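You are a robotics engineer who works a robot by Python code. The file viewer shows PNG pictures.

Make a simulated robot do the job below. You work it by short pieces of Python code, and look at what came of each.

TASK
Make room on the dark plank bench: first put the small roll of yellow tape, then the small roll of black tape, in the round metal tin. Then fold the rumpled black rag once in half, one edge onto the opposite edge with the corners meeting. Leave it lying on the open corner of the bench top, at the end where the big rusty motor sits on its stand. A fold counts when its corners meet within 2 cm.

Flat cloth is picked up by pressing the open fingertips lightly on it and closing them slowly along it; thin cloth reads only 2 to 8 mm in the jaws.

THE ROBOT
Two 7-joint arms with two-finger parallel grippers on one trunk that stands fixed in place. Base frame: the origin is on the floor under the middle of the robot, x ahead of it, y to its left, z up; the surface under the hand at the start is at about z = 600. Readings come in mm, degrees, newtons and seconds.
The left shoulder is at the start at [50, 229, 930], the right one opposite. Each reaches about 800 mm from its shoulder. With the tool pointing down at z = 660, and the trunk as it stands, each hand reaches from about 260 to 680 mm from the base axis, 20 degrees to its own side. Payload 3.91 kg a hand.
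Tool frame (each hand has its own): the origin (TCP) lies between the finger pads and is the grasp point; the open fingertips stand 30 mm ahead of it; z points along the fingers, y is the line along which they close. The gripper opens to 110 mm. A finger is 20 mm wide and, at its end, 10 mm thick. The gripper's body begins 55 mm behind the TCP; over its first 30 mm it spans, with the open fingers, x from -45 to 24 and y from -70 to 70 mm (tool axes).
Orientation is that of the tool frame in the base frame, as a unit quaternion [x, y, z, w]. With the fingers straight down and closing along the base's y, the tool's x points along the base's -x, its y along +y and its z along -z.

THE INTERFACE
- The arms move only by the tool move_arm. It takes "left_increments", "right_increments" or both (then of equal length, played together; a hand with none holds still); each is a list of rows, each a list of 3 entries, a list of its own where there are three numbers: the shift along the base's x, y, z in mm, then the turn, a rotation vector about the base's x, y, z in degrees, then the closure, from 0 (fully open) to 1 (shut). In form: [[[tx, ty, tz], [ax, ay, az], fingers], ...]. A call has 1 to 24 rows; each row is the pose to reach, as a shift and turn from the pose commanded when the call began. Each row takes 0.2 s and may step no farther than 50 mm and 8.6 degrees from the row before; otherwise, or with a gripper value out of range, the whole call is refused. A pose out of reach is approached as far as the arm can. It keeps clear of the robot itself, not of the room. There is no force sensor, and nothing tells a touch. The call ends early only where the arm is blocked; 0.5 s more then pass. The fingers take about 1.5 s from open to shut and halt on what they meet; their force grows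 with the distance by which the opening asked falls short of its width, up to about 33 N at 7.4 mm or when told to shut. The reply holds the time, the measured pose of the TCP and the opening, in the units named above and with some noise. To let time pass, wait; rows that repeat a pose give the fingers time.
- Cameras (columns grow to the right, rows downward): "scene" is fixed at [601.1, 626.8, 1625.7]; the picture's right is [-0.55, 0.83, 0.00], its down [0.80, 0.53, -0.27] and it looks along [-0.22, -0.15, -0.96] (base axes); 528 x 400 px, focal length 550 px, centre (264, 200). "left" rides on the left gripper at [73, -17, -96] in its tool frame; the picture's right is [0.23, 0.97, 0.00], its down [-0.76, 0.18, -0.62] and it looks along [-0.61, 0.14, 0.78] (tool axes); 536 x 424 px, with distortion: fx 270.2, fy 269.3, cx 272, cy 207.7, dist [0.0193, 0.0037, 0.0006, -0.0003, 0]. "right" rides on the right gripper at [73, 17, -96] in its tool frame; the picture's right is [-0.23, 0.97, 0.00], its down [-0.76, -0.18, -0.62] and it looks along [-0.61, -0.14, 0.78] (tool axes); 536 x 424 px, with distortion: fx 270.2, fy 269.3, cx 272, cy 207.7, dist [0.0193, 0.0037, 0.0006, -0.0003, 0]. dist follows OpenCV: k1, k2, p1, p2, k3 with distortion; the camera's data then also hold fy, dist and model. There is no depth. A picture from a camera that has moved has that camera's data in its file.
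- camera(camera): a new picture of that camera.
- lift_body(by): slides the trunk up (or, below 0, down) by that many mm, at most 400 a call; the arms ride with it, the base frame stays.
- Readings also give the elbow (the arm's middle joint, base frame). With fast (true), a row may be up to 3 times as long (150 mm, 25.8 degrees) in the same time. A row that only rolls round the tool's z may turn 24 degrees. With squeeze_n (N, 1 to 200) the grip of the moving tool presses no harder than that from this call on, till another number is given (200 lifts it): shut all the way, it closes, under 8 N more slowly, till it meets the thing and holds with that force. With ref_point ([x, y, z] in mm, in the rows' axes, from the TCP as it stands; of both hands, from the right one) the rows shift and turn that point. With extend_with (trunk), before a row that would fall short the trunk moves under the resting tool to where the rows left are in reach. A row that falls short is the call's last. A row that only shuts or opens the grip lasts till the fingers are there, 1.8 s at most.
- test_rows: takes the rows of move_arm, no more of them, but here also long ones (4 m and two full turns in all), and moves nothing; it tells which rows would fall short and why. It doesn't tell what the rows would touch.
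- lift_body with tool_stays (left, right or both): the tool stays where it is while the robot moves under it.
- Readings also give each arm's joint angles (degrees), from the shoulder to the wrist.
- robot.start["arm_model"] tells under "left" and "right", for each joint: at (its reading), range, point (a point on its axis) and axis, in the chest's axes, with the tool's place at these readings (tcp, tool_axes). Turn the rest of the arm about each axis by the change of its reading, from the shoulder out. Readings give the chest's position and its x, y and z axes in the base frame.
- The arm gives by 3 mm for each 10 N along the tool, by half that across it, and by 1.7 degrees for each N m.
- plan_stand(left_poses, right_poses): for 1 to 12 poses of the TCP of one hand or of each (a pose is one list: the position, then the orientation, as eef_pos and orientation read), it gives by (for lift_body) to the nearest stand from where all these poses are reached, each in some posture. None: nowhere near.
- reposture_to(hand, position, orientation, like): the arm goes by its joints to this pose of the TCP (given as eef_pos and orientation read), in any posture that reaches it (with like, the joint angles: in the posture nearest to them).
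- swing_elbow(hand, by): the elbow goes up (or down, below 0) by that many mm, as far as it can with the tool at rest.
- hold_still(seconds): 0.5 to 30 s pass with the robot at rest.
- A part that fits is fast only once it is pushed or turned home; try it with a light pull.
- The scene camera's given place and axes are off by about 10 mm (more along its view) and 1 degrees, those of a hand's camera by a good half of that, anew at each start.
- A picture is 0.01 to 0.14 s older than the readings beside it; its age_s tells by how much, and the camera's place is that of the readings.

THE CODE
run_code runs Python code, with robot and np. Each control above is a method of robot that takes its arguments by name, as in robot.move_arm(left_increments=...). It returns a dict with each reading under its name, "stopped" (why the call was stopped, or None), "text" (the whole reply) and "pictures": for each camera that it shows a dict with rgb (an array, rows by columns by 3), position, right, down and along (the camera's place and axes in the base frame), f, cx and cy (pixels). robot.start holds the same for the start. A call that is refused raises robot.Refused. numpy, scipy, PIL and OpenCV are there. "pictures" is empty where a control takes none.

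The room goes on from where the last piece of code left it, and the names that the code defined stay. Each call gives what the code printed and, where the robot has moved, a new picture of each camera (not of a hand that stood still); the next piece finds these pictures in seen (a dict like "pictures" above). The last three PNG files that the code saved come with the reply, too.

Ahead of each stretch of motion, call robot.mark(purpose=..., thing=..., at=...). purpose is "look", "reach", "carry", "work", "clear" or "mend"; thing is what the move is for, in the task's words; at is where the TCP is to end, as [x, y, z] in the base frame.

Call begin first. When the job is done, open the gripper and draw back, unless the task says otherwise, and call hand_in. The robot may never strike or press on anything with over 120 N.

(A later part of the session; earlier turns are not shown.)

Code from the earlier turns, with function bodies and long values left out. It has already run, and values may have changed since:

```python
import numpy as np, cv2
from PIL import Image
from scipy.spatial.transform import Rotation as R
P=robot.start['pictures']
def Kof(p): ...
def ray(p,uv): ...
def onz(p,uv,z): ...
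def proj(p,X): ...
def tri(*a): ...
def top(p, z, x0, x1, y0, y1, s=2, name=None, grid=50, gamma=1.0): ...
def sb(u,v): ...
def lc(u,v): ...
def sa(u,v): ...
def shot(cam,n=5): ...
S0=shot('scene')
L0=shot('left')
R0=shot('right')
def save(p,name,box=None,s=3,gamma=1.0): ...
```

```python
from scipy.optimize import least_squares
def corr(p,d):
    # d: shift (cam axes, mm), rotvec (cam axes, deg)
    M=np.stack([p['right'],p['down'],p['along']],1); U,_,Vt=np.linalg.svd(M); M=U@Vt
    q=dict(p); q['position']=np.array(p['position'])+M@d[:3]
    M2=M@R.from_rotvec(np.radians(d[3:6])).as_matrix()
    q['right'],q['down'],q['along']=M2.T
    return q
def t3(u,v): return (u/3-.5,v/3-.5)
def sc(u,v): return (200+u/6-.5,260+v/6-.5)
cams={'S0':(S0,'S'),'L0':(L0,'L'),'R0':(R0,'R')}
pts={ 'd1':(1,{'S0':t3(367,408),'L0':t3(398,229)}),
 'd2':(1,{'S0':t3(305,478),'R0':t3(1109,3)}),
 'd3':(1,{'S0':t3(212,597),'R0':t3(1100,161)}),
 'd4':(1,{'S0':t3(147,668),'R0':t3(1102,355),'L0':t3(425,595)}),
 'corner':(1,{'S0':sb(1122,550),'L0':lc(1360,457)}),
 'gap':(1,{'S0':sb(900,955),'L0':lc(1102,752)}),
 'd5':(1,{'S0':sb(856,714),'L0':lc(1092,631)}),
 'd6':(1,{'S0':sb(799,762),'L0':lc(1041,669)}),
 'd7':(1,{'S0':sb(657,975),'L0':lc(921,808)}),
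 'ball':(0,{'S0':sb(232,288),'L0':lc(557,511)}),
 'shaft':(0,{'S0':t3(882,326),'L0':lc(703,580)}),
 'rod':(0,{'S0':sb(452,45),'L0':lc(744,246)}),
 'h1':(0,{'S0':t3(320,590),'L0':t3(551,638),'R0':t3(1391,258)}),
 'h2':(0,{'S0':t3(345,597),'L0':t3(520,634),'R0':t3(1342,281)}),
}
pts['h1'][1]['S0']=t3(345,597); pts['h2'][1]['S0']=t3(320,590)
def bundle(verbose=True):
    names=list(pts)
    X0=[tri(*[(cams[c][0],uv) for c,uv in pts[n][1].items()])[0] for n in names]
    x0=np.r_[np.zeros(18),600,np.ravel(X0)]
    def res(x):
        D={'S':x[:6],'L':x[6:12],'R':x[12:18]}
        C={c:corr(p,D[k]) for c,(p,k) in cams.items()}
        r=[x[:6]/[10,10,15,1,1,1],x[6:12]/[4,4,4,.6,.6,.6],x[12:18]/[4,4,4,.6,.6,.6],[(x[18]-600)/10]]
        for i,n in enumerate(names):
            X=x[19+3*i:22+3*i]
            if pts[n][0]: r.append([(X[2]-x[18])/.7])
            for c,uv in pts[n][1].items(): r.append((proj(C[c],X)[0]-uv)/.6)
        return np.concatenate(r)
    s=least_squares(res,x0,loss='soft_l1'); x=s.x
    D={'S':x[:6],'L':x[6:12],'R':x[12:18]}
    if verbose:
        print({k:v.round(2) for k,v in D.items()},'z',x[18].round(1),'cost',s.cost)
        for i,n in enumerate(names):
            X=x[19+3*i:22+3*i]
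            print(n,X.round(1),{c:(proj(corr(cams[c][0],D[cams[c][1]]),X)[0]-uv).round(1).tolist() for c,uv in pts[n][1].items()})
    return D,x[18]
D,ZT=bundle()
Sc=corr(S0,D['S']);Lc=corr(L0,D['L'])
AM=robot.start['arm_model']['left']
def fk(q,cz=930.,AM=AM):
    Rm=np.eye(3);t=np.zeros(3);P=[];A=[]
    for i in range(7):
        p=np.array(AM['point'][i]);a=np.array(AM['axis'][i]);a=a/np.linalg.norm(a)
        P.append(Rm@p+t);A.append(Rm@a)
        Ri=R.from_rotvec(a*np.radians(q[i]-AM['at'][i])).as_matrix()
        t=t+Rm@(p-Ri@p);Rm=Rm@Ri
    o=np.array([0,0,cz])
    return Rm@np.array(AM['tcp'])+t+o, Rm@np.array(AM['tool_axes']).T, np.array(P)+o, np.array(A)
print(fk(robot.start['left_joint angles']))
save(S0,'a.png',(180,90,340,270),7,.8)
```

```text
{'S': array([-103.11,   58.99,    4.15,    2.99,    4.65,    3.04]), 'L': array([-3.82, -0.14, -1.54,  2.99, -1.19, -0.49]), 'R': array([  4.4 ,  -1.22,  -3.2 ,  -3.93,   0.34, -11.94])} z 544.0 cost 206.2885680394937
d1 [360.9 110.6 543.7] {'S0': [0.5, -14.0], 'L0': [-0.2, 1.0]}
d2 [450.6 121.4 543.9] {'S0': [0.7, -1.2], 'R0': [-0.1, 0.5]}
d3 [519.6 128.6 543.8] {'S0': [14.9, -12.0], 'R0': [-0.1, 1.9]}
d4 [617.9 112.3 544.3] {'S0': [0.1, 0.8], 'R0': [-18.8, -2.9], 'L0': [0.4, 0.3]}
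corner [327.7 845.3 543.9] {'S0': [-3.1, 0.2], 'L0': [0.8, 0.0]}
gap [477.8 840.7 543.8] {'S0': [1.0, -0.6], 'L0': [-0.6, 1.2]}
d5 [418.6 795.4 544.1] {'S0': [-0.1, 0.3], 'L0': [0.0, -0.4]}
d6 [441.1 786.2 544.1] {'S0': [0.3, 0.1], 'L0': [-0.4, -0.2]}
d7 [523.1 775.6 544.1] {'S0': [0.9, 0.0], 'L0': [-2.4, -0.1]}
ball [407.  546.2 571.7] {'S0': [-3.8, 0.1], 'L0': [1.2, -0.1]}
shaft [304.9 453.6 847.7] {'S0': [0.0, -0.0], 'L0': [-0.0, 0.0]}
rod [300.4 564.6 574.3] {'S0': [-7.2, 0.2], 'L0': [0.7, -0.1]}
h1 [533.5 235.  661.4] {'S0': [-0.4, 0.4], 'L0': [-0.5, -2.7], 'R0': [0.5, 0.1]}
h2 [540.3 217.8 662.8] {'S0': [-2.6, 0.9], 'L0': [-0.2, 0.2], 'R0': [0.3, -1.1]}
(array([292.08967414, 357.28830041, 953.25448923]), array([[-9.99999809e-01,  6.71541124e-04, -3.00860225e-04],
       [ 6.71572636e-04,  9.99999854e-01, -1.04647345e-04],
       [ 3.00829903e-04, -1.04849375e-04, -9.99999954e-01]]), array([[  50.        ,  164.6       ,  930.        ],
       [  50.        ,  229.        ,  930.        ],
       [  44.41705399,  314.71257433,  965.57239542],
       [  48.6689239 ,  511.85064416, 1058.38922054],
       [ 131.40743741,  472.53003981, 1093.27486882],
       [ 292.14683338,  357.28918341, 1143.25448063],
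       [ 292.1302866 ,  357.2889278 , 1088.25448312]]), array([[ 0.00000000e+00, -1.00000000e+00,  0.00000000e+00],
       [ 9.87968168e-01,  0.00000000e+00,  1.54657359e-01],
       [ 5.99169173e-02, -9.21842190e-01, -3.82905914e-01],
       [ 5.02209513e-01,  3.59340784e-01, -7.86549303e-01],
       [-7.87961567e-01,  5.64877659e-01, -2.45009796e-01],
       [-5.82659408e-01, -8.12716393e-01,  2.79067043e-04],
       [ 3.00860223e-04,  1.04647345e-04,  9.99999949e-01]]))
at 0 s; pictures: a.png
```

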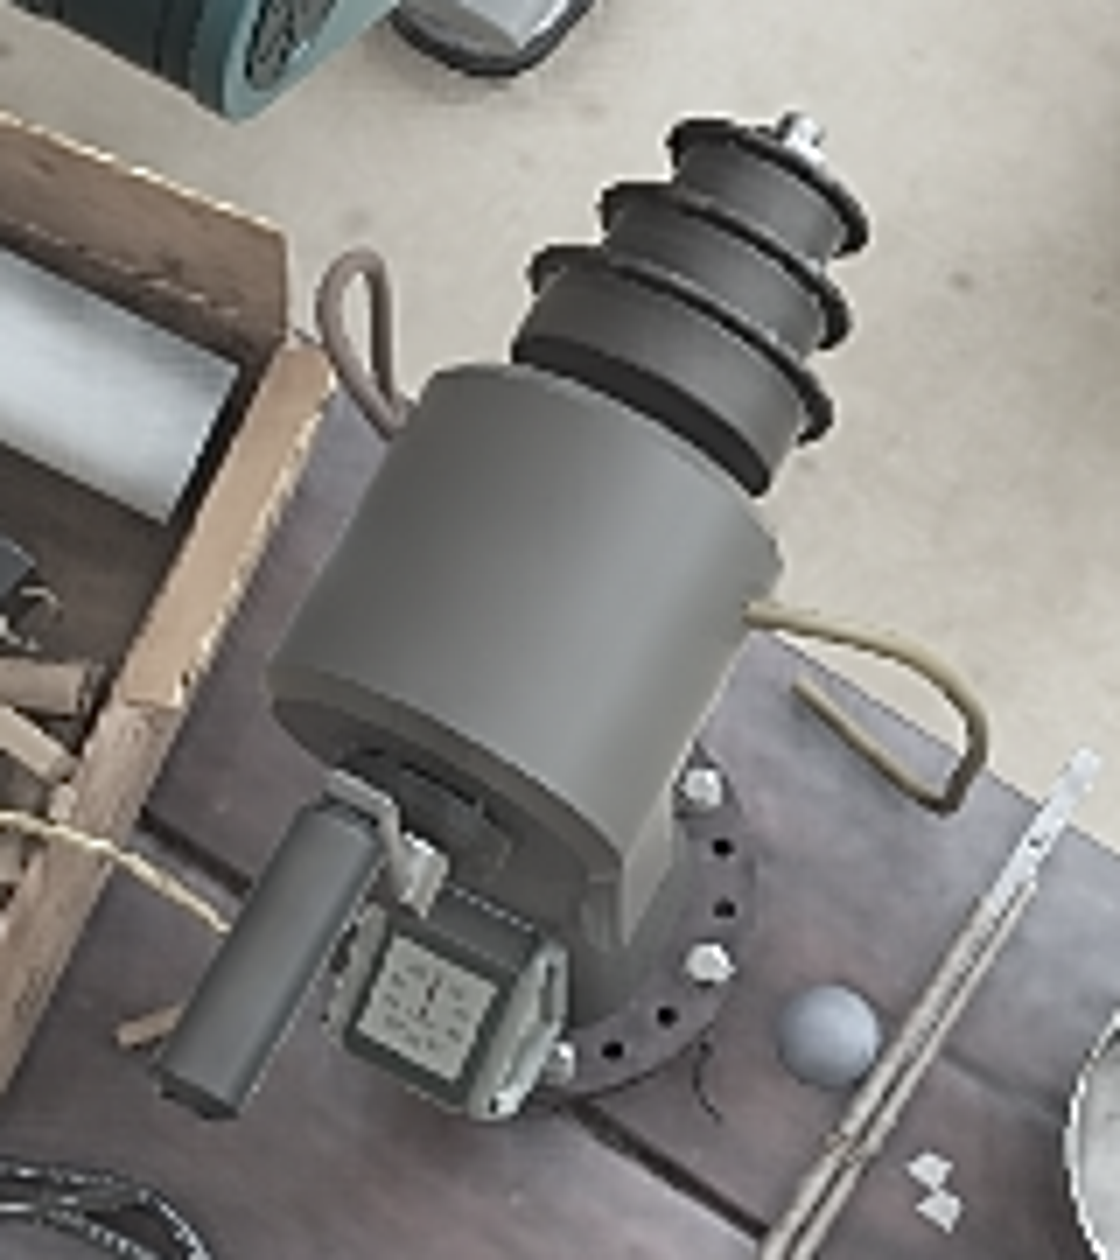

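```python
del pts['d1']
pts['d2']=(1,{'S0':t3(367,408),'R0':t3(1109,3)})
pts['d3']=(1,{'S0':t3(305,478),'R0':t3(1100,161)})
pts['d4']=(1,{'S0':t3(212,597),'R0':t3(1102,355),'L0':t3(425,595)})
pts['h1']=(0,{'S0':t3(345,597),'L0':t3(551,638),'R0':t3(1391,258)})
D,ZT=bundle()
Sc=corr(S0,D['S']);Lc=corr(L0,D['L'])
def s7(u,v): return (180+u/7-.5,90+v/7-.5)
for n,uv in dict(body_fr=(780,560),body_fl=(440,370),body_br=(625,870),body_bl=(270,690),crank=(200,1100),crank0=(340,810),counter=(425,1000),pul_r=(830,410),pul_l=(530,265)).items():
    print(n,[onz(Sc,s7(*uv),z).round() for z in (800,860,920)])
print('yellow',tri((Sc,sb(966,550)),(Lc,lc(1233,527))))
print('tin top',tri((Sc,sb(615,391)),(Lc,lc(935,541))))
print('yellow wire',[onz(Sc,s7(975,740),z).round() for z in (620,660,700)],[onz(Sc,s7(755,610),z).round() for z in (820,860)])
top(Sc,ZT,280,800,400,900,2.6,'a.png',gamma=.8)
```

```text
{'S': array([-4.05,  3.09, 10.75, -1.  , -0.9 , -0.48]), 'L': array([ 2.5 ,  0.35, -1.13, -0.16,  0.04, -0.13]), 'R': array([-1.65, -0.07,  1.2 ,  0.02, -0.24,  0.  ])} z 604.1 cost 5.912955815750751
d2 [445.4 161.2 604.2] {'S0': [-0.1, 0.3], 'R0': [-0.1, -0.2]}
d3 [505.4 157.1 604. ] {'S0': [-0.0, -0.1], 'R0': [0.1, 0.0]}
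d4 [601.6 157.2 604. ] {'S0': [-0.4, -0.0], 'R0': [0.3, 0.1], 'L0': [-0.0, -0.4]}
corner [336.4 826.8 604.1] {'S0': [-0.4, 0.3], 'L0': [0.2, -0.2]}
gap [475.9 832.  604. ] {'S0': [-0.1, -0.1], 'L0': [0.2, 0.1]}
d5 [422.9 785.9 604.1] {'S0': [0.1, 0.0], 'L0': [-0.1, -0.1]}
d6 [444.2 779.2 604. ] {'S0': [0.2, -0.2], 'L0': [-0.2, 0.2]}
d7 [520.9 776.4 604.1] {'S0': [0.2, 0.0], 'L0': [-0.2, -0.1]}
ball [420.3 559.4 605.5] {'S0': [-0.1, 0.0], 'L0': [0.1, -0.0]}
shaft [309.4 463.1 862.7] {'S0': [-0.3, 0.0], 'L0': [0.1, -0.0]}
rod [316.3 574.6 608.1] {'S0': [0.3, -0.1], 'L0': [-0.2, 0.1]}
h1 [556.4 257.6 676.4] {'S0': [0.8, -0.0], 'L0': [-0.3, -0.1], 'R0': [0.0, 0.3]}
h2 [561.8 240.2 673.7] {'S0': [-0.0, -0.2], 'L0': [0.4, 0.8], 'R0': [-0.3, -0.2]}
body_fr [array([372., 504., 800.]), array([389., 512., 860.]), array([406., 521., 920.])]
body_fl [array([378., 415., 800.]), array([395., 431., 860.]), array([411., 446., 920.])]
body_br [array([450., 515., 800.]), array([461., 523., 860.]), array([473., 531., 920.])]
body_bl [array([460., 427., 800.]), array([471., 442., 860.]), array([481., 456., 920.])]
crank [array([543., 468., 800.]), array([547., 479., 860.]), array([552., 491., 920.])]
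crank0 [array([474., 456., 800.]), array([483., 468., 860.]), array([493., 480., 920.])]
counter [array([498., 495., 800.]), array([506., 505., 860.]), array([514., 514., 920.])]
pul_r [array([337., 493., 800.]), array([356., 503., 860.]), array([376., 512., 920.])]
pul_l [array([346., 418., 800.]), array([365., 433., 860.]), array([384., 448., 920.])]
yellow (array([365.5, 785.8, 621.8]), [0.9, 0.9])
tin top (array([387.2, 673.7, 639.1]), [1.3, 1.3])
yellow wire [array([334., 548., 620.]), array([345., 551., 660.]), array([356., 554., 700.])] [array([391., 508., 820.]), array([401., 514., 860.])]
at 0 s; pictures: a.png
```

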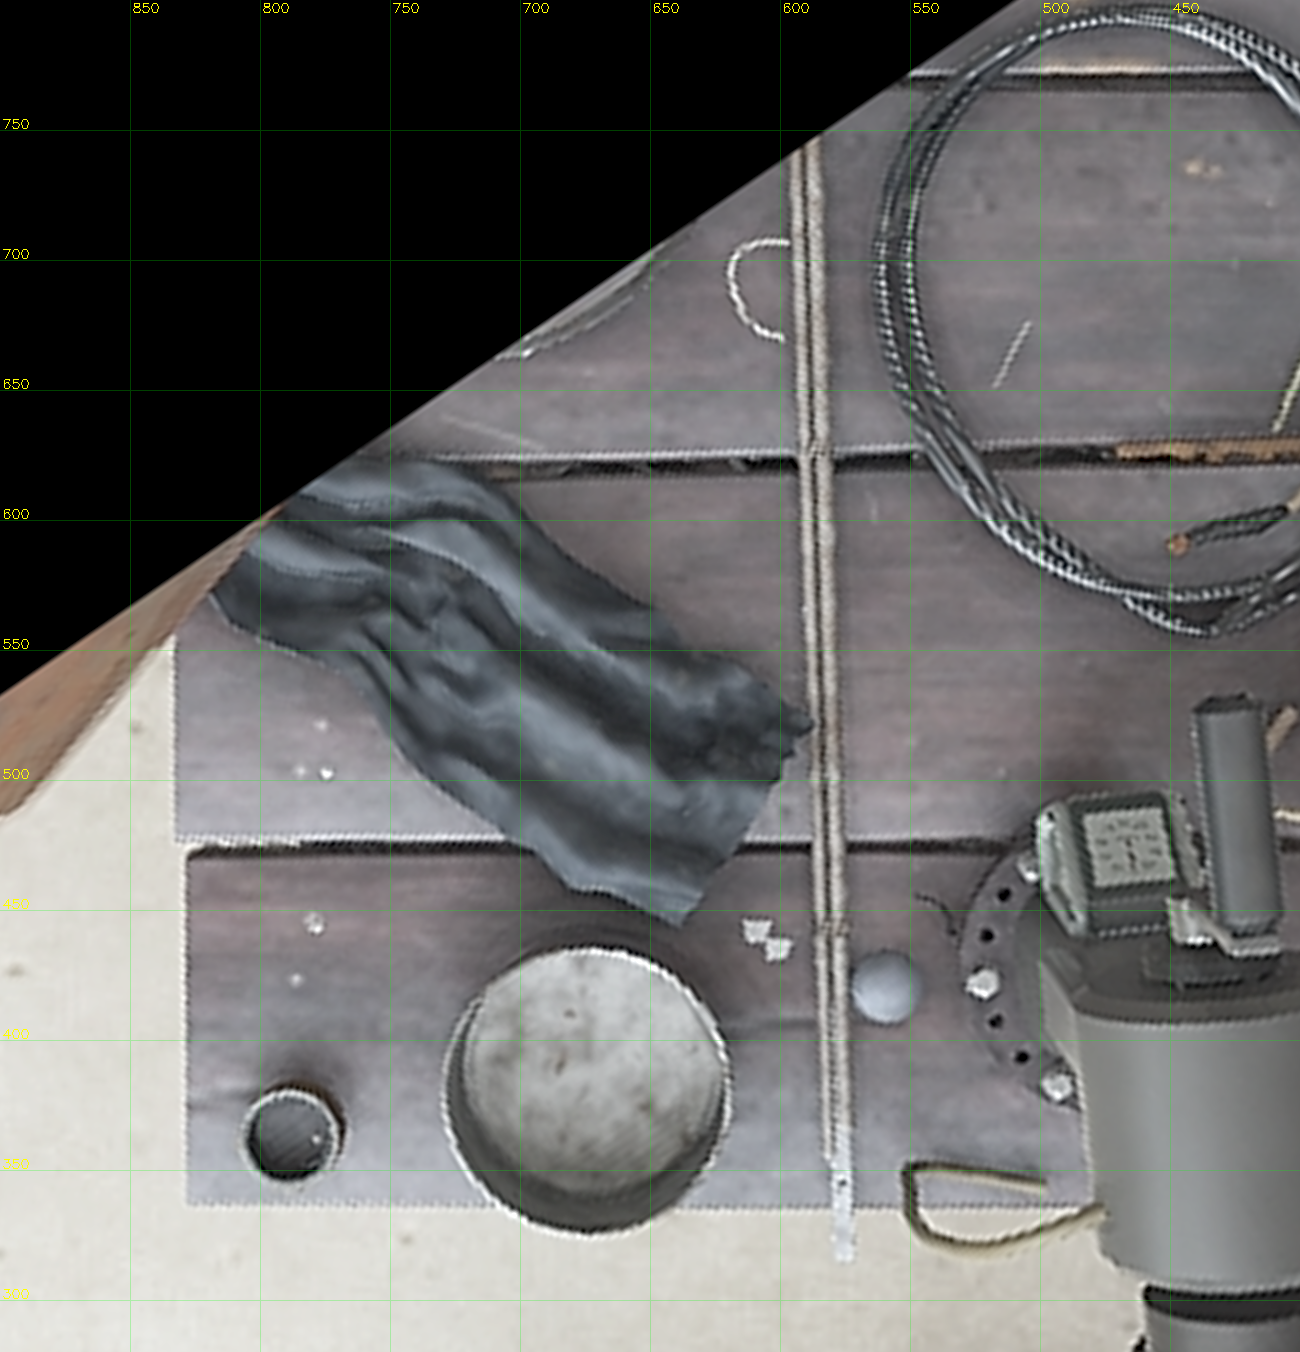

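```python
LO=np.array(AM['range'])[:,0];HI=np.array(AM['range'])[:,1]
def ori(az,tilt,roll=0):
    # tool z leans by tilt toward azimuth az; roll 0: camera on the near/low side, 180: camera on the far/top side
    return (R.from_euler('z',az,degrees=True)*R.from_euler('y',-tilt,degrees=True)*R.from_quat([0,1,0,0])*R.from_euler('z',roll,degrees=True))
def ik(p,Rt,q0,cz=930.,AM=AM,it=60,elb=None):
    q=np.array(q0,float)
    for i in range(it):
        t,Rm,P,A=fk(q,cz,AM)
        e=np.r_[p-t,200*(Rt*R.from_matrix(Rm).inv()).as_rotvec()]
        J=np.vstack([np.cross(A,t-P).T,200*A.T])
        dq=J.T@np.linalg.solve(J@J.T+15**2*np.eye(6),e)
        if elb is not None:
            Je=np.cross(A,P[3]-P).T; Je[:,3:]=0
            N=np.eye(7)-np.linalg.pinv(J)@J
            dq+=N@(Je[2]*(elb-P[3][2]))/1e5*(i<it-10)
        dq=np.degrees(dq); dq*=min(1,10/max(1e-9,abs(dq).max()))
        q=np.clip(q+dq,LO,HI)
        if elb is None and np.linalg.norm(e)<.05: break
    return q,np.linalg.norm(e)
def segd(a,b,c,d):
    s=np.linspace(0,1,30)[:,None]; X=a+(b-a)*s; c=np.array(c,float);d=np.array(d,float)
    t=np.clip((X-c)@(d-c)/((d-c)@(d-c)),0,1)[:,None]
    return np.linalg.norm(X-(c+t*(d-c)),axis=1).min()
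OBS=[((312,463,863),(330,465,863),8),((335,465,863),(350,467,863),28),((360,468,863),(385,471,863),38),((415,474,863),(450,479,863),50),((490,480,915),(550,490,915),14),((500,500,850),(510,500,850),30),((430,475,610),(440,478,840),45),((345,551,620),(395,515,850),6)]
def clear(q,cz=930.):
    t,Rm,P,A=fk(q,cz)
    out=[]
    for a,b in ((P[1],P[3]),(P[3],P[5]),(P[5],t-Rm[:,2]*55)):
        out.append(round(min(segd(a,b,c,d)-r for c,d,r in OBS)))
    return out
def path(p0,R0_,p1,R1,n,roll=0):
    pass
q0=robot.start['left_joint angles']
def sim(way,q,cz=930.,n=12,show=True):
    # way: list of (p, az, tilt, roll)
    for a,b in zip(way[:-1],way[1:]):
        mn=np.array([999]*3)
        for s in np.linspace(0,1,n+1)[1:]:
            v=np.array(a)*(1-s)+np.array(b)*s
            q,e=ik(v[:3],ori(*v[3:]),q,cz); mn=np.minimum(mn,clear(q,cz))
        t,Rm,P,A=fk(q,cz)
        if show: print(b,'q',q.round(),'err',round(e,1),'elb',P[3].round(),'wr',P[5].round(),'axis clearance',mn,clear(q,cz))
    return q
for roll in (0,180,-180):
    print(roll)
    sim([(292,357,954,0,0,0),(290,640,920,30,20,0),(340,750,720,60,30,roll),(365,786,630,60,30,roll),(380,680,700,45,25,roll),(490,620,630,10,40,roll),(520,690,630,30,50,roll)],q0)
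```

```text
0
(290, 640, 920, 30, 20, 0) q [ 59. 113. -42.  92.  97. -90.  15.] err 0.0 elb [-36. 520. 998.] wr [ 234.  607. 1099.] axis clearance [280 232 113] [324, 263, 176]
(340, 750, 720, 60, 30, 0) q [ 53.  99. -69.  77.  77. -54.  47.] err 0.0 elb [ 30. 538. 954.] wr [293. 668. 885.] axis clearance [281 173 171] [281, 173, 174]
(365, 786, 630, 60, 30, 0) q [ 49.  84. -73.  54.  82. -43.  39.] err 0.0 elb [ 92. 535. 901.] wr [318. 704. 795.] axis clearance [223 173 175] [223, 174, 181]
(380, 680, 700, 45, 25, 0) q [ 54.  96. -68.  83.  80. -55.  39.] err 0.0 elb [ 44. 539. 944.] wr [323. 623. 872.] axis clearance [230 122 121] [270, 122, 121]
(490, 620, 630, 10, 40, 0) q [ 49.  82. -72.  74.  91. -27.   1.] err 0.0 elb [101. 533. 894.] wr [370. 599. 776.] axis clearance [214  66  65] [214, 66, 65]
(520, 690, 630, 30, 50, 0) q [ 50.  74. -71.  60.  60. -21.  39.] err 0.0 elb [133. 522. 868.] wr [394. 617. 752.] axis clearance [180  67  67] [180, 71, 83]
180
(290, 640, 920, 30, 20, 0) q [ 59. 113. -42.  92.  97. -90.  15.] err 0.0 elb [-36. 520. 998.] wr [ 234.  607. 1099.] axis clearance [280 232 113] [324, 263, 176]
(340, 750, 720, 60, 30, 180) q [  52.   99.  -68.   77.   77.  -53. -133.] err 0.0 elb [ 31. 538. 955.] wr [292. 668. 885.] axis clearance [281 173 171] [281, 173, 174]
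(365, 786, 630, 60, 30, 180) q [  48.   84.  -72.   54.   82.  -43. -141.] err 0.0 elb [ 92. 535. 901.] wr [317. 704. 795.] axis clearance [223 173 175] [223, 175, 181]
(380, 680, 700, 45, 25, 180) q [  53.   96.  -68.   83.   80.  -55. -141.] err 0.0 elb [ 44. 539. 944.] wr [323. 623. 872.] axis clearance [230 122 121] [270, 122, 121]
(490, 620, 630, 10, 40, 180) q [  49.   82.  -72.   74.   90.  -27. -172.] err 23.0 elb [101. 533. 894.] wr [370. 598. 776.] axis clearance [214  65  65] [214, 65, 65]
(520, 690, 630, 30, 50, 180) q [  51.   74.  -73.   60.   60.  -21. -141.] err 0.0 elb [134. 522. 869.] wr [394. 617. 752.] axis clearance [180  66  67] [180, 71, 83]
-180
(290, 640, 920, 30, 20, 0) q [ 59. 113. -42.  92.  97. -90.  15.] err 0.0 elb [-36. 520. 998.] wr [ 234.  607. 1099.] axis clearance [280 232 113] [324, 263, 176]
(340, 750, 720, 60, 30, -180) q [ 122.  100. -123.   76.   65.  -64.  172.] err 176.5 elb [ 22. 537. 900.] wr [291. 669. 885.] axis clearance [278 174 171] [278, 174, 176]
(365, 786, 630, 60, 30, -180) q [ 170.  123. -147.   57.   33.  -75.  172.] err 195.8 elb [ 39. 495. 770.] wr [238. 718. 745.] axis clearance [270 192 195] [270, 212, 217]
(380, 680, 700, 45, 25, -180) q [ 170.  128. -143.   84.   36.  -96.  172.] err 153.7 elb [ 34. 480. 748.] wr [285. 632. 812.] axis clearance [271 140 133] [278, 140, 133]
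(490, 620, 630, 10, 40, -180) q [ 170.  116. -147.   80.   65.  -49.  172.] err 169.0 elb [ 44. 511. 801.] wr [305. 646. 867.] axis clearance [261 118 106] [261, 146, 141]
(520, 690, 630, 30, 50, -180) q [ 170.  133. -147.   70.   35.  -53.  172.] err 212.3 elb [ 32. 465. 729.] wr [263. 656. 715.] axis clearance [262 147 145] [285, 147, 145]
at 0 s; pictures: none, as the robot has not moved
```

```python
from scipy.spatial.transform import Slerp
from scipy.interpolate import PchipInterpolator
CMD={'left':[np.array(robot.start['left_eef_pos'],float),R.from_quat(robot.start['left_orientation']),0.],
     'right':[np.array(robot.start['right_eef_pos'],float),R.from_quat(robot.start['right_orientation']),0.]}
ST=dict(robot.start)
def plan(hand,way,step=40,ang=7.5,n=None,ease=True):
    # way: list of (pos, Rotation or None, closure or None)
    Ps=[CMD[hand][0]];Rs=[CMD[hand][1]];Gs=[CMD[hand][2]]
    for p,r,g in way:
        Ps.append(np.array(p,float));Rs.append(Rs[-1] if r is None else r);Gs.append(Gs[-1] if g is None else g)
    T=[0]
    for i in range(1,len(Ps)):
        T.append(T[-1]+max(np.linalg.norm(Ps[i]-Ps[i-1])/step,np.degrees((Rs[i]*Rs[i-1].inv()).magnitude())/ang,.3))
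    T=np.array(T); N=n or int(np.ceil(T[-1]+(1 if ease else 0)))
    w=np.ones(N)
    if ease and N>2: w[0]=.6;w[-1]=.4
    ts=np.minimum(np.cumsum(w)/w.sum()*T[-1],T[-1])
    fp=PchipInterpolator(T,np.array(Ps)) if len(Ps)>2 else (lambda t:Ps[0]+(Ps[1]-Ps[0])*t/T[-1])
    sl=Slerp(T,R.concatenate(Rs))
    return [(fp(t),sl(t),float(np.interp(t,T,Gs))) for t in ts]
def rows(hand,poses):
    p0,r0,_=CMD[hand]
    return [[(p-p0).round(2).tolist(),np.degrees((r*r0.inv()).as_rotvec()).round(3).tolist(),round(g,4)] for p,r,g in poses]
def run(left=None,right=None,**kw):
    global ST
    a={}
    if left: a['left_increments']=rows('left',left)
    if right: a['right_increments']=rows('right',right)
    r=robot.move_arm(**a,**kw); ST=r
    for h,ps in (('left',left),('right',right)):
        if not ps: continue
        CMD[h]=list(ps[-1])
        e=np.array(r[h+'_eef_pos'])-ps[-1][0]; ea=np.degrees((R.from_quat(r[h+'_orientation'])*ps[-1][1].inv()).magnitude())
        print(h,r[h+'_eef_pos'],'err',e.round(1),round(ea,1),'open',r[h+'_opening'],'q',r[h+'_joint angles'],'elb',r[h+'_elbow'])
    print('t',r['clock'],'stopped',r['stopped'],'chest',r['chest position'])
    if r['stopped']: print(r['text'])
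    return r
def test(left=None,right=None,**kw):
    a={}
    if left: a['left_increments']=rows('left',left)
    if right: a['right_increments']=rows('right',right)
    print(robot.test_rows(**a,**kw)['text'])
pl=plan('left',[((275,500,960),ori(12,8),0),((280,650,900),ori(30,20),.1)])
print(len(pl)); test(pl)
print([onz(Sc,sb(1060,1115),z).round() for z in (700,900,1100,1300)])
robot.mark(purpose='reach',thing='small roll of yellow tape',at=[280,650,900])
r=run(pl)
```

```text
9
every row is in reach
[array([499., 868., 700.]), array([522., 814., 900.]), array([ 545.,  761., 1100.]), array([ 568.,  708., 1300.])]
left [281.2, 650.6, 897.5] err [ 1.2  0.6 -2.5] 0.1 open 99.7 q [51.4, 119.4, -45.7, 92.7, 104.4, -78.6, 11.9] elb [-50.0, 504.7, 1031.0]
t 2.5 stopped None chest [-0.5, 0.5, 930.1]
at 2 s; pictures: scene, left
```

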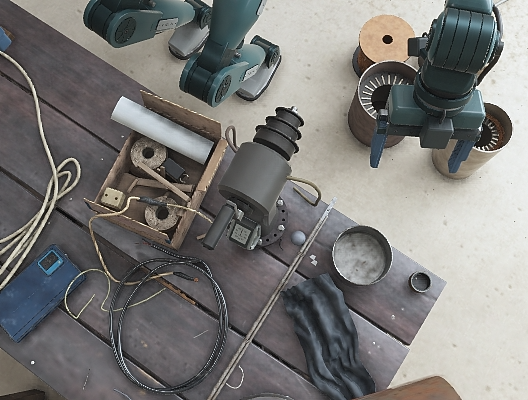

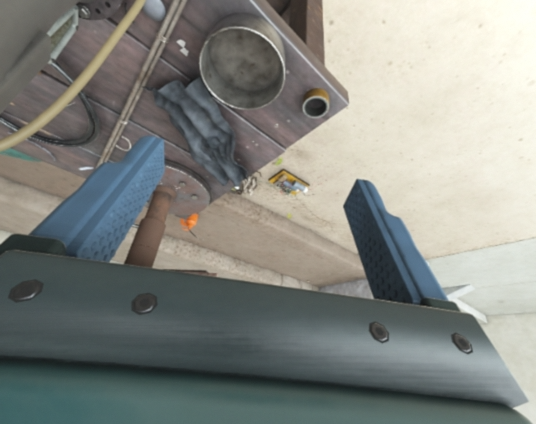

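```python
L1=shot('left');S1=shot('scene')
save(L1,'a.png',(60,0,380,290),5,.8)
top(corr(L1,D['L']),ZT,280,950,400,950,2,'b.png',gamma=.8)
save(S1,'c.png',(340,0,528,200),6,.8)
```

```text
at 2 s; pictures: a.png, b.png, c.png
```

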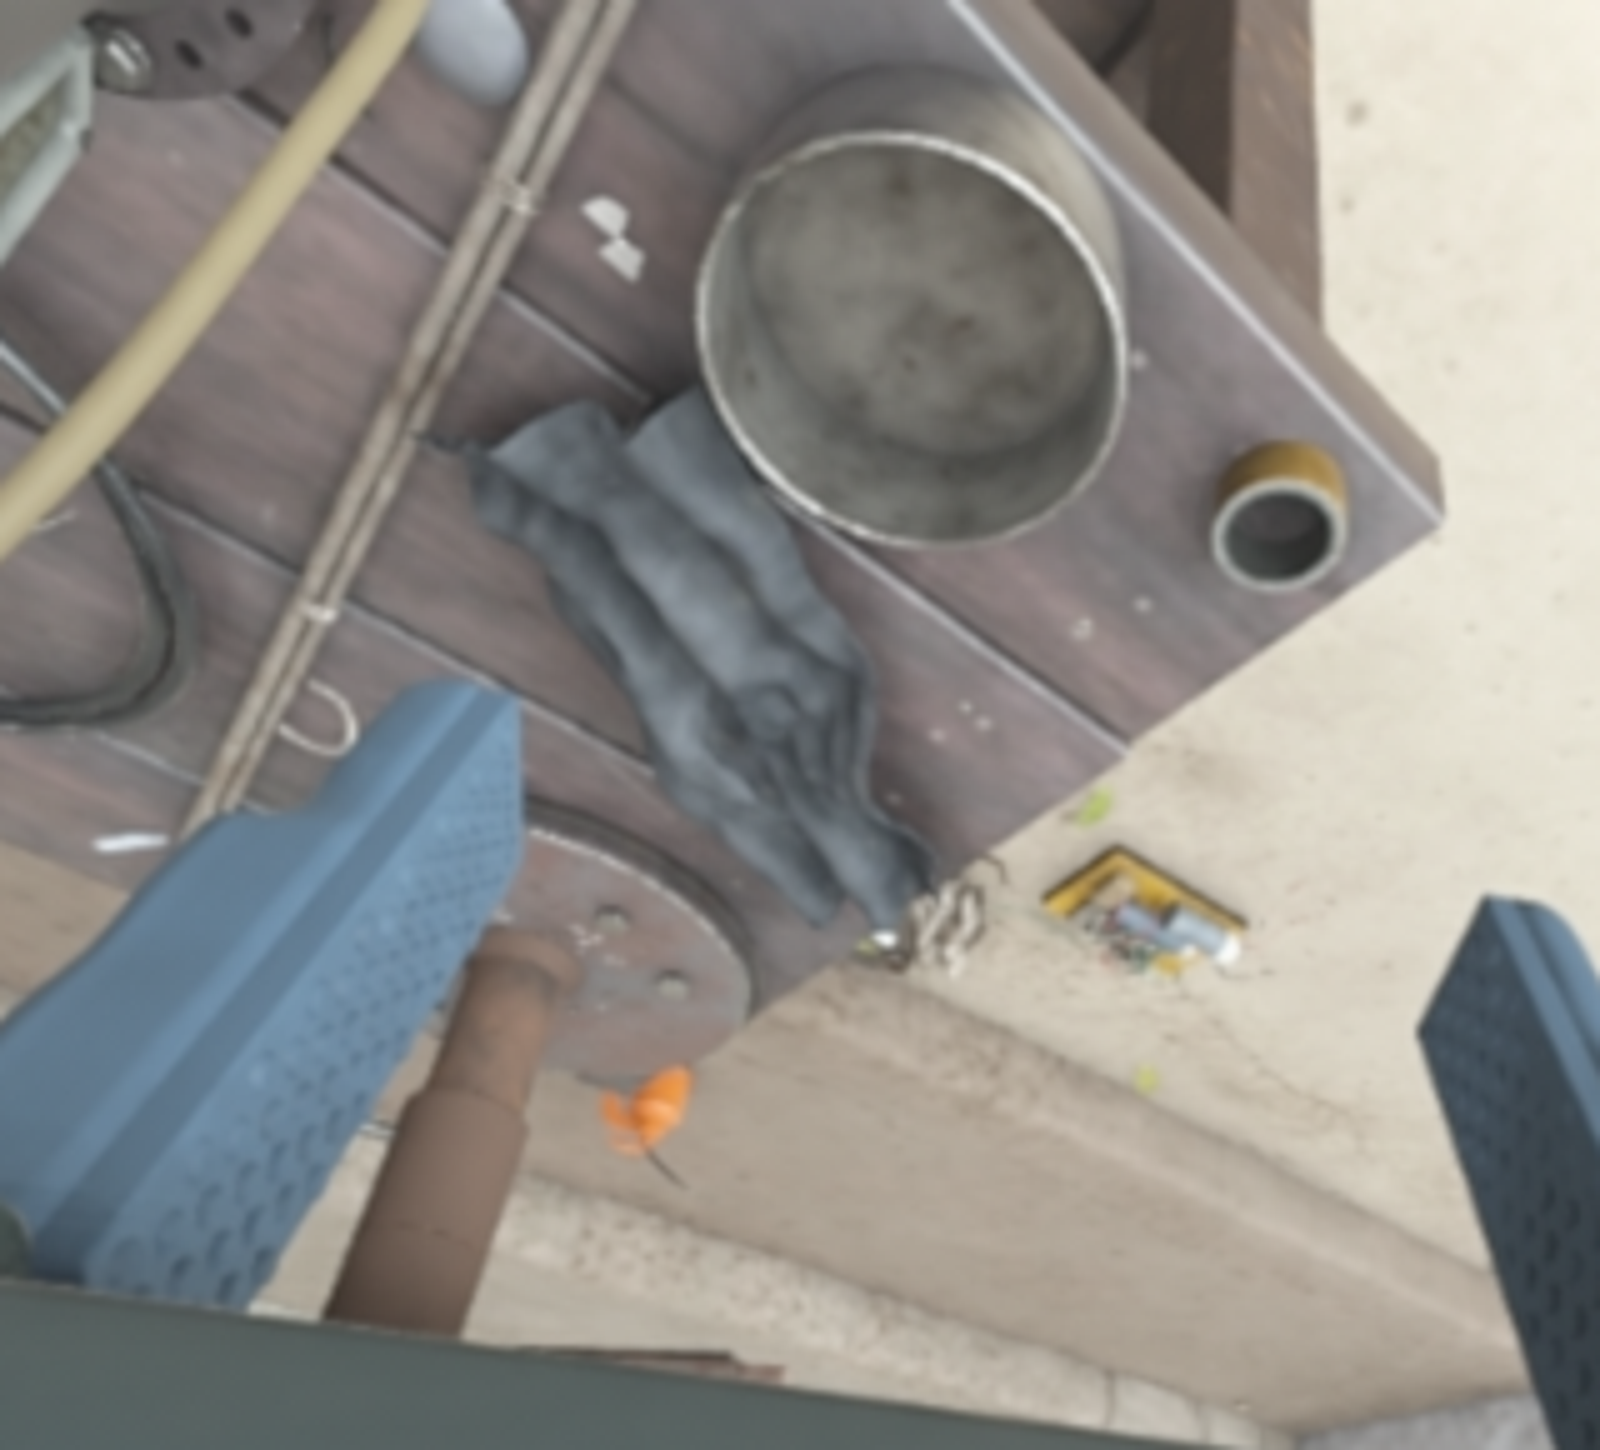

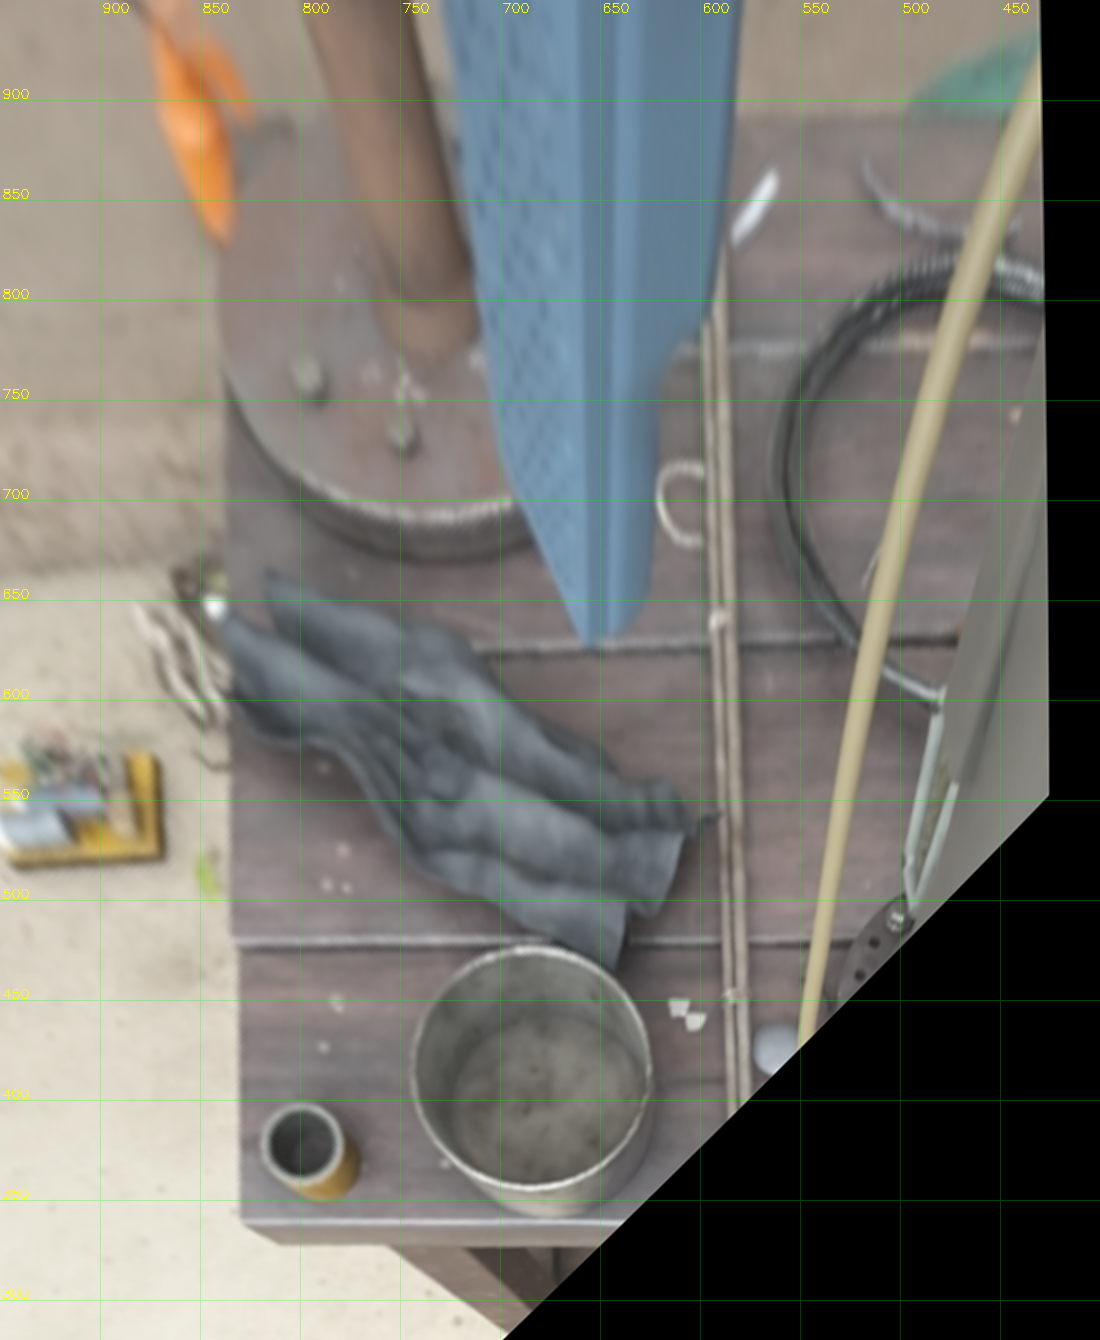

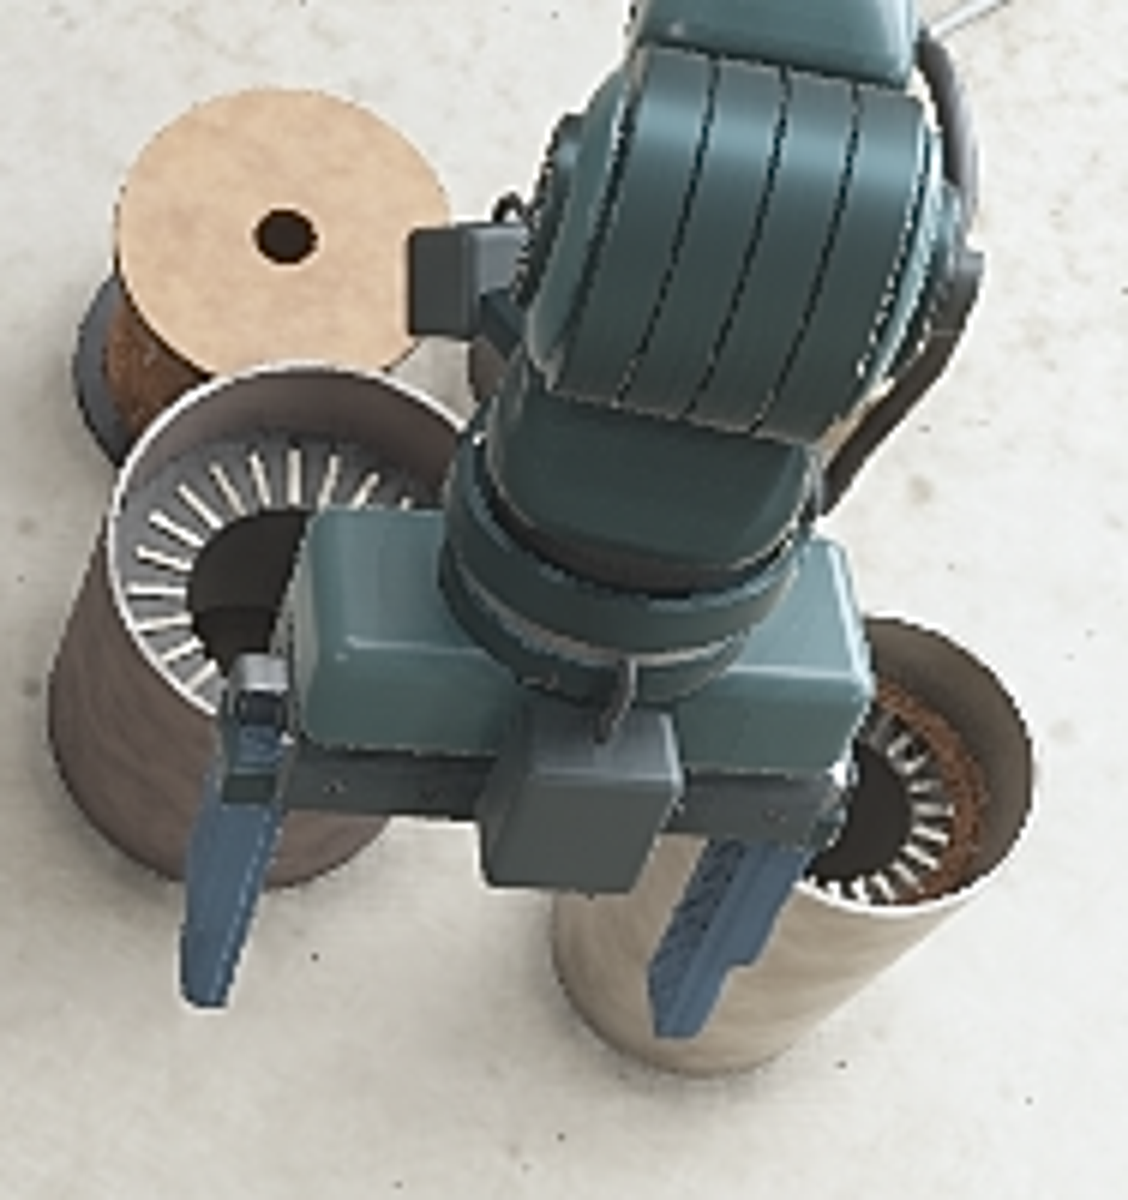

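```python
def l1(u,v): return (60+u/5-.5,v/5-.5)
cams['L1']=(L1,'L')
pts['corner'][1]['L1']=l1(1443,521)
pts['gap'][1]['L1']=l1(1130,753)
pts['d5'][1]['L1']=l1(1143,603)
pts['d6'][1]['L1']=l1(1082,630)
pts['d7'][1]['L1']=l1(937,735)
pts['d8']=(1,{'S0':sb(685,916),'L1':l1(966,707)})
pts['d9']=(1,{'S0':sb(712,940),'L1':l1(981,722)})
pts['f1']=(1,{'S0':sb(317,402),'L1':l1(606,215)})
pts['f2']=(1,{'S0':sb(325,437),'L1':l1(623,259)})
pts['knot1']=(0,{'S0':sb(245,382),'L1':l1(513,197)})
pts['knot2']=(0,{'S0':sc(290,487),'L1':l1(318,611)})
pts['ytop']=(0,{'S0':sb(966,550),'L0':lc(1233,527),'L1':l1(1277,536)})
D,ZT=bundle()
Sc=corr(S0,D['S']);Lc=corr(L0,D['L']);L1c=corr(L1,D['L'])
def circ(obs,x0):
    def res(x):
        return np.array([np.linalg.norm(onz(p,uv,x[2])[:2]-x[:2])-x[3] for p,uv in obs])
    s=least_squares(res,x0); return s.x.round(1),s.fun.round(1)
print('tin',circ([(Sc,sb(*a)) for a in [(436,390),(795,390),(615,213),(615,570),(487,518),(742,265)]]+[(L1c,l1(*a)) for a in [(700,320),(1123,360),(880,134),(950,543),(790,490),(1040,195)]]+[(Lc,lc(*a)) for a in [(1102,490),(980,410),(880,676),(1040,608)]],[387,674,640,52]))
print('roll',circ([(Sc,sb(*a)) for a in [(902,550),(1030,550),(966,486),(966,614)]]+[(L1c,l1(*a)) for a in [(1212,540),(1343,530),(1277,480),(1277,590)]],[365,786,622,18]))
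for n,a,b in [('ridge1',sb(215,575),l1(590,402)),('cornerR',sb(127,612),l1(425,436)),('valley',sb(300,535),l1(630,440))]:
    print(n,tri((Sc,a),(L1c,b)))
```

```text
{'S': array([-3.68,  4.63,  5.01, -1.07, -0.79, -0.24]), 'L': array([ 5.51,  0.57, -2.08, -0.26, -0.07,  0.12]), 'R': array([-1.18,  0.  ,  0.93,  0.08, -0.24,  0.17])} z 603.6 cost 9.580630463626537
d2 [445.5 162.7 603.7] {'S0': [-0.2, 0.3], 'R0': [-0.1, -0.2]}
d3 [505.6 158.4 603.6] {'S0': [-0.1, -0.1], 'R0': [0.1, 0.0]}
d4 [602.1 158.3 603.5] {'S0': [-0.3, -0.1], 'R0': [0.3, 0.1], 'L0': [0.0, -0.3]}
corner [338.2 832.4 603.5] {'S0': [-0.4, 0.1], 'L0': [0.5, -0.5], 'L1': [-0.4, 0.3]}
gap [478.9 837.1 603.4] {'S0': [-0.1, -0.1], 'L0': [0.3, 0.0], 'L1': [-0.2, 0.1]}
d5 [425.4 790.8 603.6] {'S0': [0.1, -0.1], 'L0': [-0.1, -0.1], 'L1': [-0.1, 0.2]}
d6 [447.3 784.  603.7] {'S0': [0.1, 0.0], 'L0': [-0.2, 0.4], 'L1': [0.2, -0.3]}
d7 [524.2 780.8 603.7] {'S0': [0.0, 0.1], 'L0': [-0.3, -0.1], 'L1': [0.2, -0.0]}
ball [421.8 563.1 604.7] {'S0': [-0.1, 0.0], 'L0': [0.1, -0.0]}
shaft [309.6 466.4 862.9] {'S0': [-0.3, 0.1], 'L0': [0.1, -0.0]}
rod [317.4 578.8 607.2] {'S0': [0.3, -0.1], 'L0': [-0.2, 0.1]}
h1 [557.1 259.1 675.9] {'S0': [0.8, -0.0], 'L0': [-0.3, -0.1], 'R0': [0.0, 0.3]}
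h2 [562.5 241.6 673.2] {'S0': [0.0, -0.2], 'L0': [0.4, 0.9], 'R0': [-0.3, -0.2]}
d8 [505.  778.9 603.7] {'S0': [0.1, 0.1], 'L1': [-0.1, -0.1]}
d9 [506.8 788.4 603.6] {'S0': [-0.4, -0.0], 'L1': [0.4, 0.1]}
f1 [437.2 604.4 603.7] {'S0': [-0.2, 0.1], 'L1': [0.2, -0.1]}
f2 [444.7 612.6 603.7] {'S0': [0.0, 0.1], 'L1': [0.0, -0.1]}
knot1 [445.1 584.4 612. ] {'S0': [0.7, 0.3], 'L1': [-0.3, -0.1]}
knot2 [628.6 591.2 611.6] {'S0': [-0.0, -0.0], 'L1': [0.0, 0.0]}
ytop [367.8 790.9 621.5] {'S0': [0.4, -0.3], 'L0': [-0.5, 0.2], 'L1': [0.2, 0.0]}
tin (array([390.6, 676.4, 642.3,  53.5]), array([-0.7,  0.3, -0.1,  0.1,  1.1,  1.3, -0. , -0.4,  0.2, -1.2, -0. ,
        0.2, -0.1, -1.1,  0.4,  0. ]))
roll (array([368.4, 790.8, 621.4,  19.2]), array([ 0.3, -0.4, -0. , -0.1, -0.3,  0.3,  0. ,  0.2]))
ridge1 (array([497.1, 616.5, 597.6]), [9.0, 9.0])
cornerR (array([524.5, 592.5, 619.1]), [0.5, 0.5])
valley (array([476.1, 629.2, 626.6]), [6.7, 6.7])
at 2 s; pictures: none, as the robot has not moved
```

```python
def tcp(tip,Rt): return np.array(tip,float)-30*Rt.apply([0,0,1])
def cl(mm): return 1-mm/110.
Ry=ori(60,20,180)
pre=tcp([367,789,608],Ry)-70*Ry.apply([0,0,1])
print(pre)
pl=plan('left',[((305,710,820),ori(45,20,90),cl(85)),(pre,Ry,cl(70))],ang=8.0)
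print(len(pl)); test(pl)
robot.mark(purpose='reach',thing='small roll of yellow tape',at=pre.round().tolist())
r=run(pl)
```

```text
[349.89899283 759.38018673 701.96926208]
21
every row is in reach
left [350.3, 758.6, 702.3] err [ 0.4 -0.8  0.3] 0.2 open 70.1 q [44.9, 90.0, -55.3, 60.8, 84.0, -63.9, -146.4] elb [67.7, 538.7, 926.1]
t 7.2 stopped None chest [-0.5, 0.5, 930.1]
at 7 s; pictures: scene, left
```

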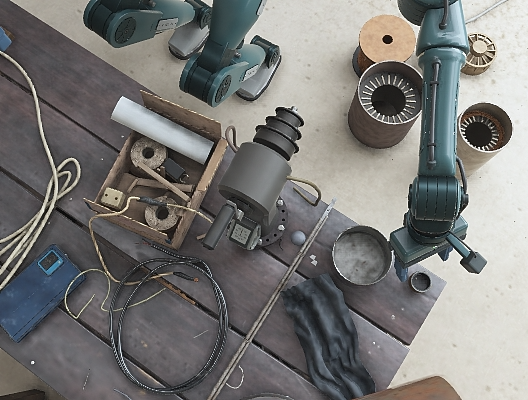

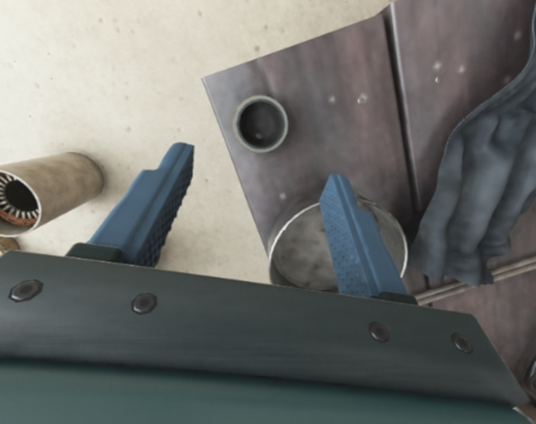

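```python
L2=shot('left');S2=shot('scene')
save(L2,'a.png',(160,0,536,320),4,.8)
save(S2,'b.png',(370,200,500,320),9,.8)
```

```text
at 7 s; pictures: a.png, b.png
```

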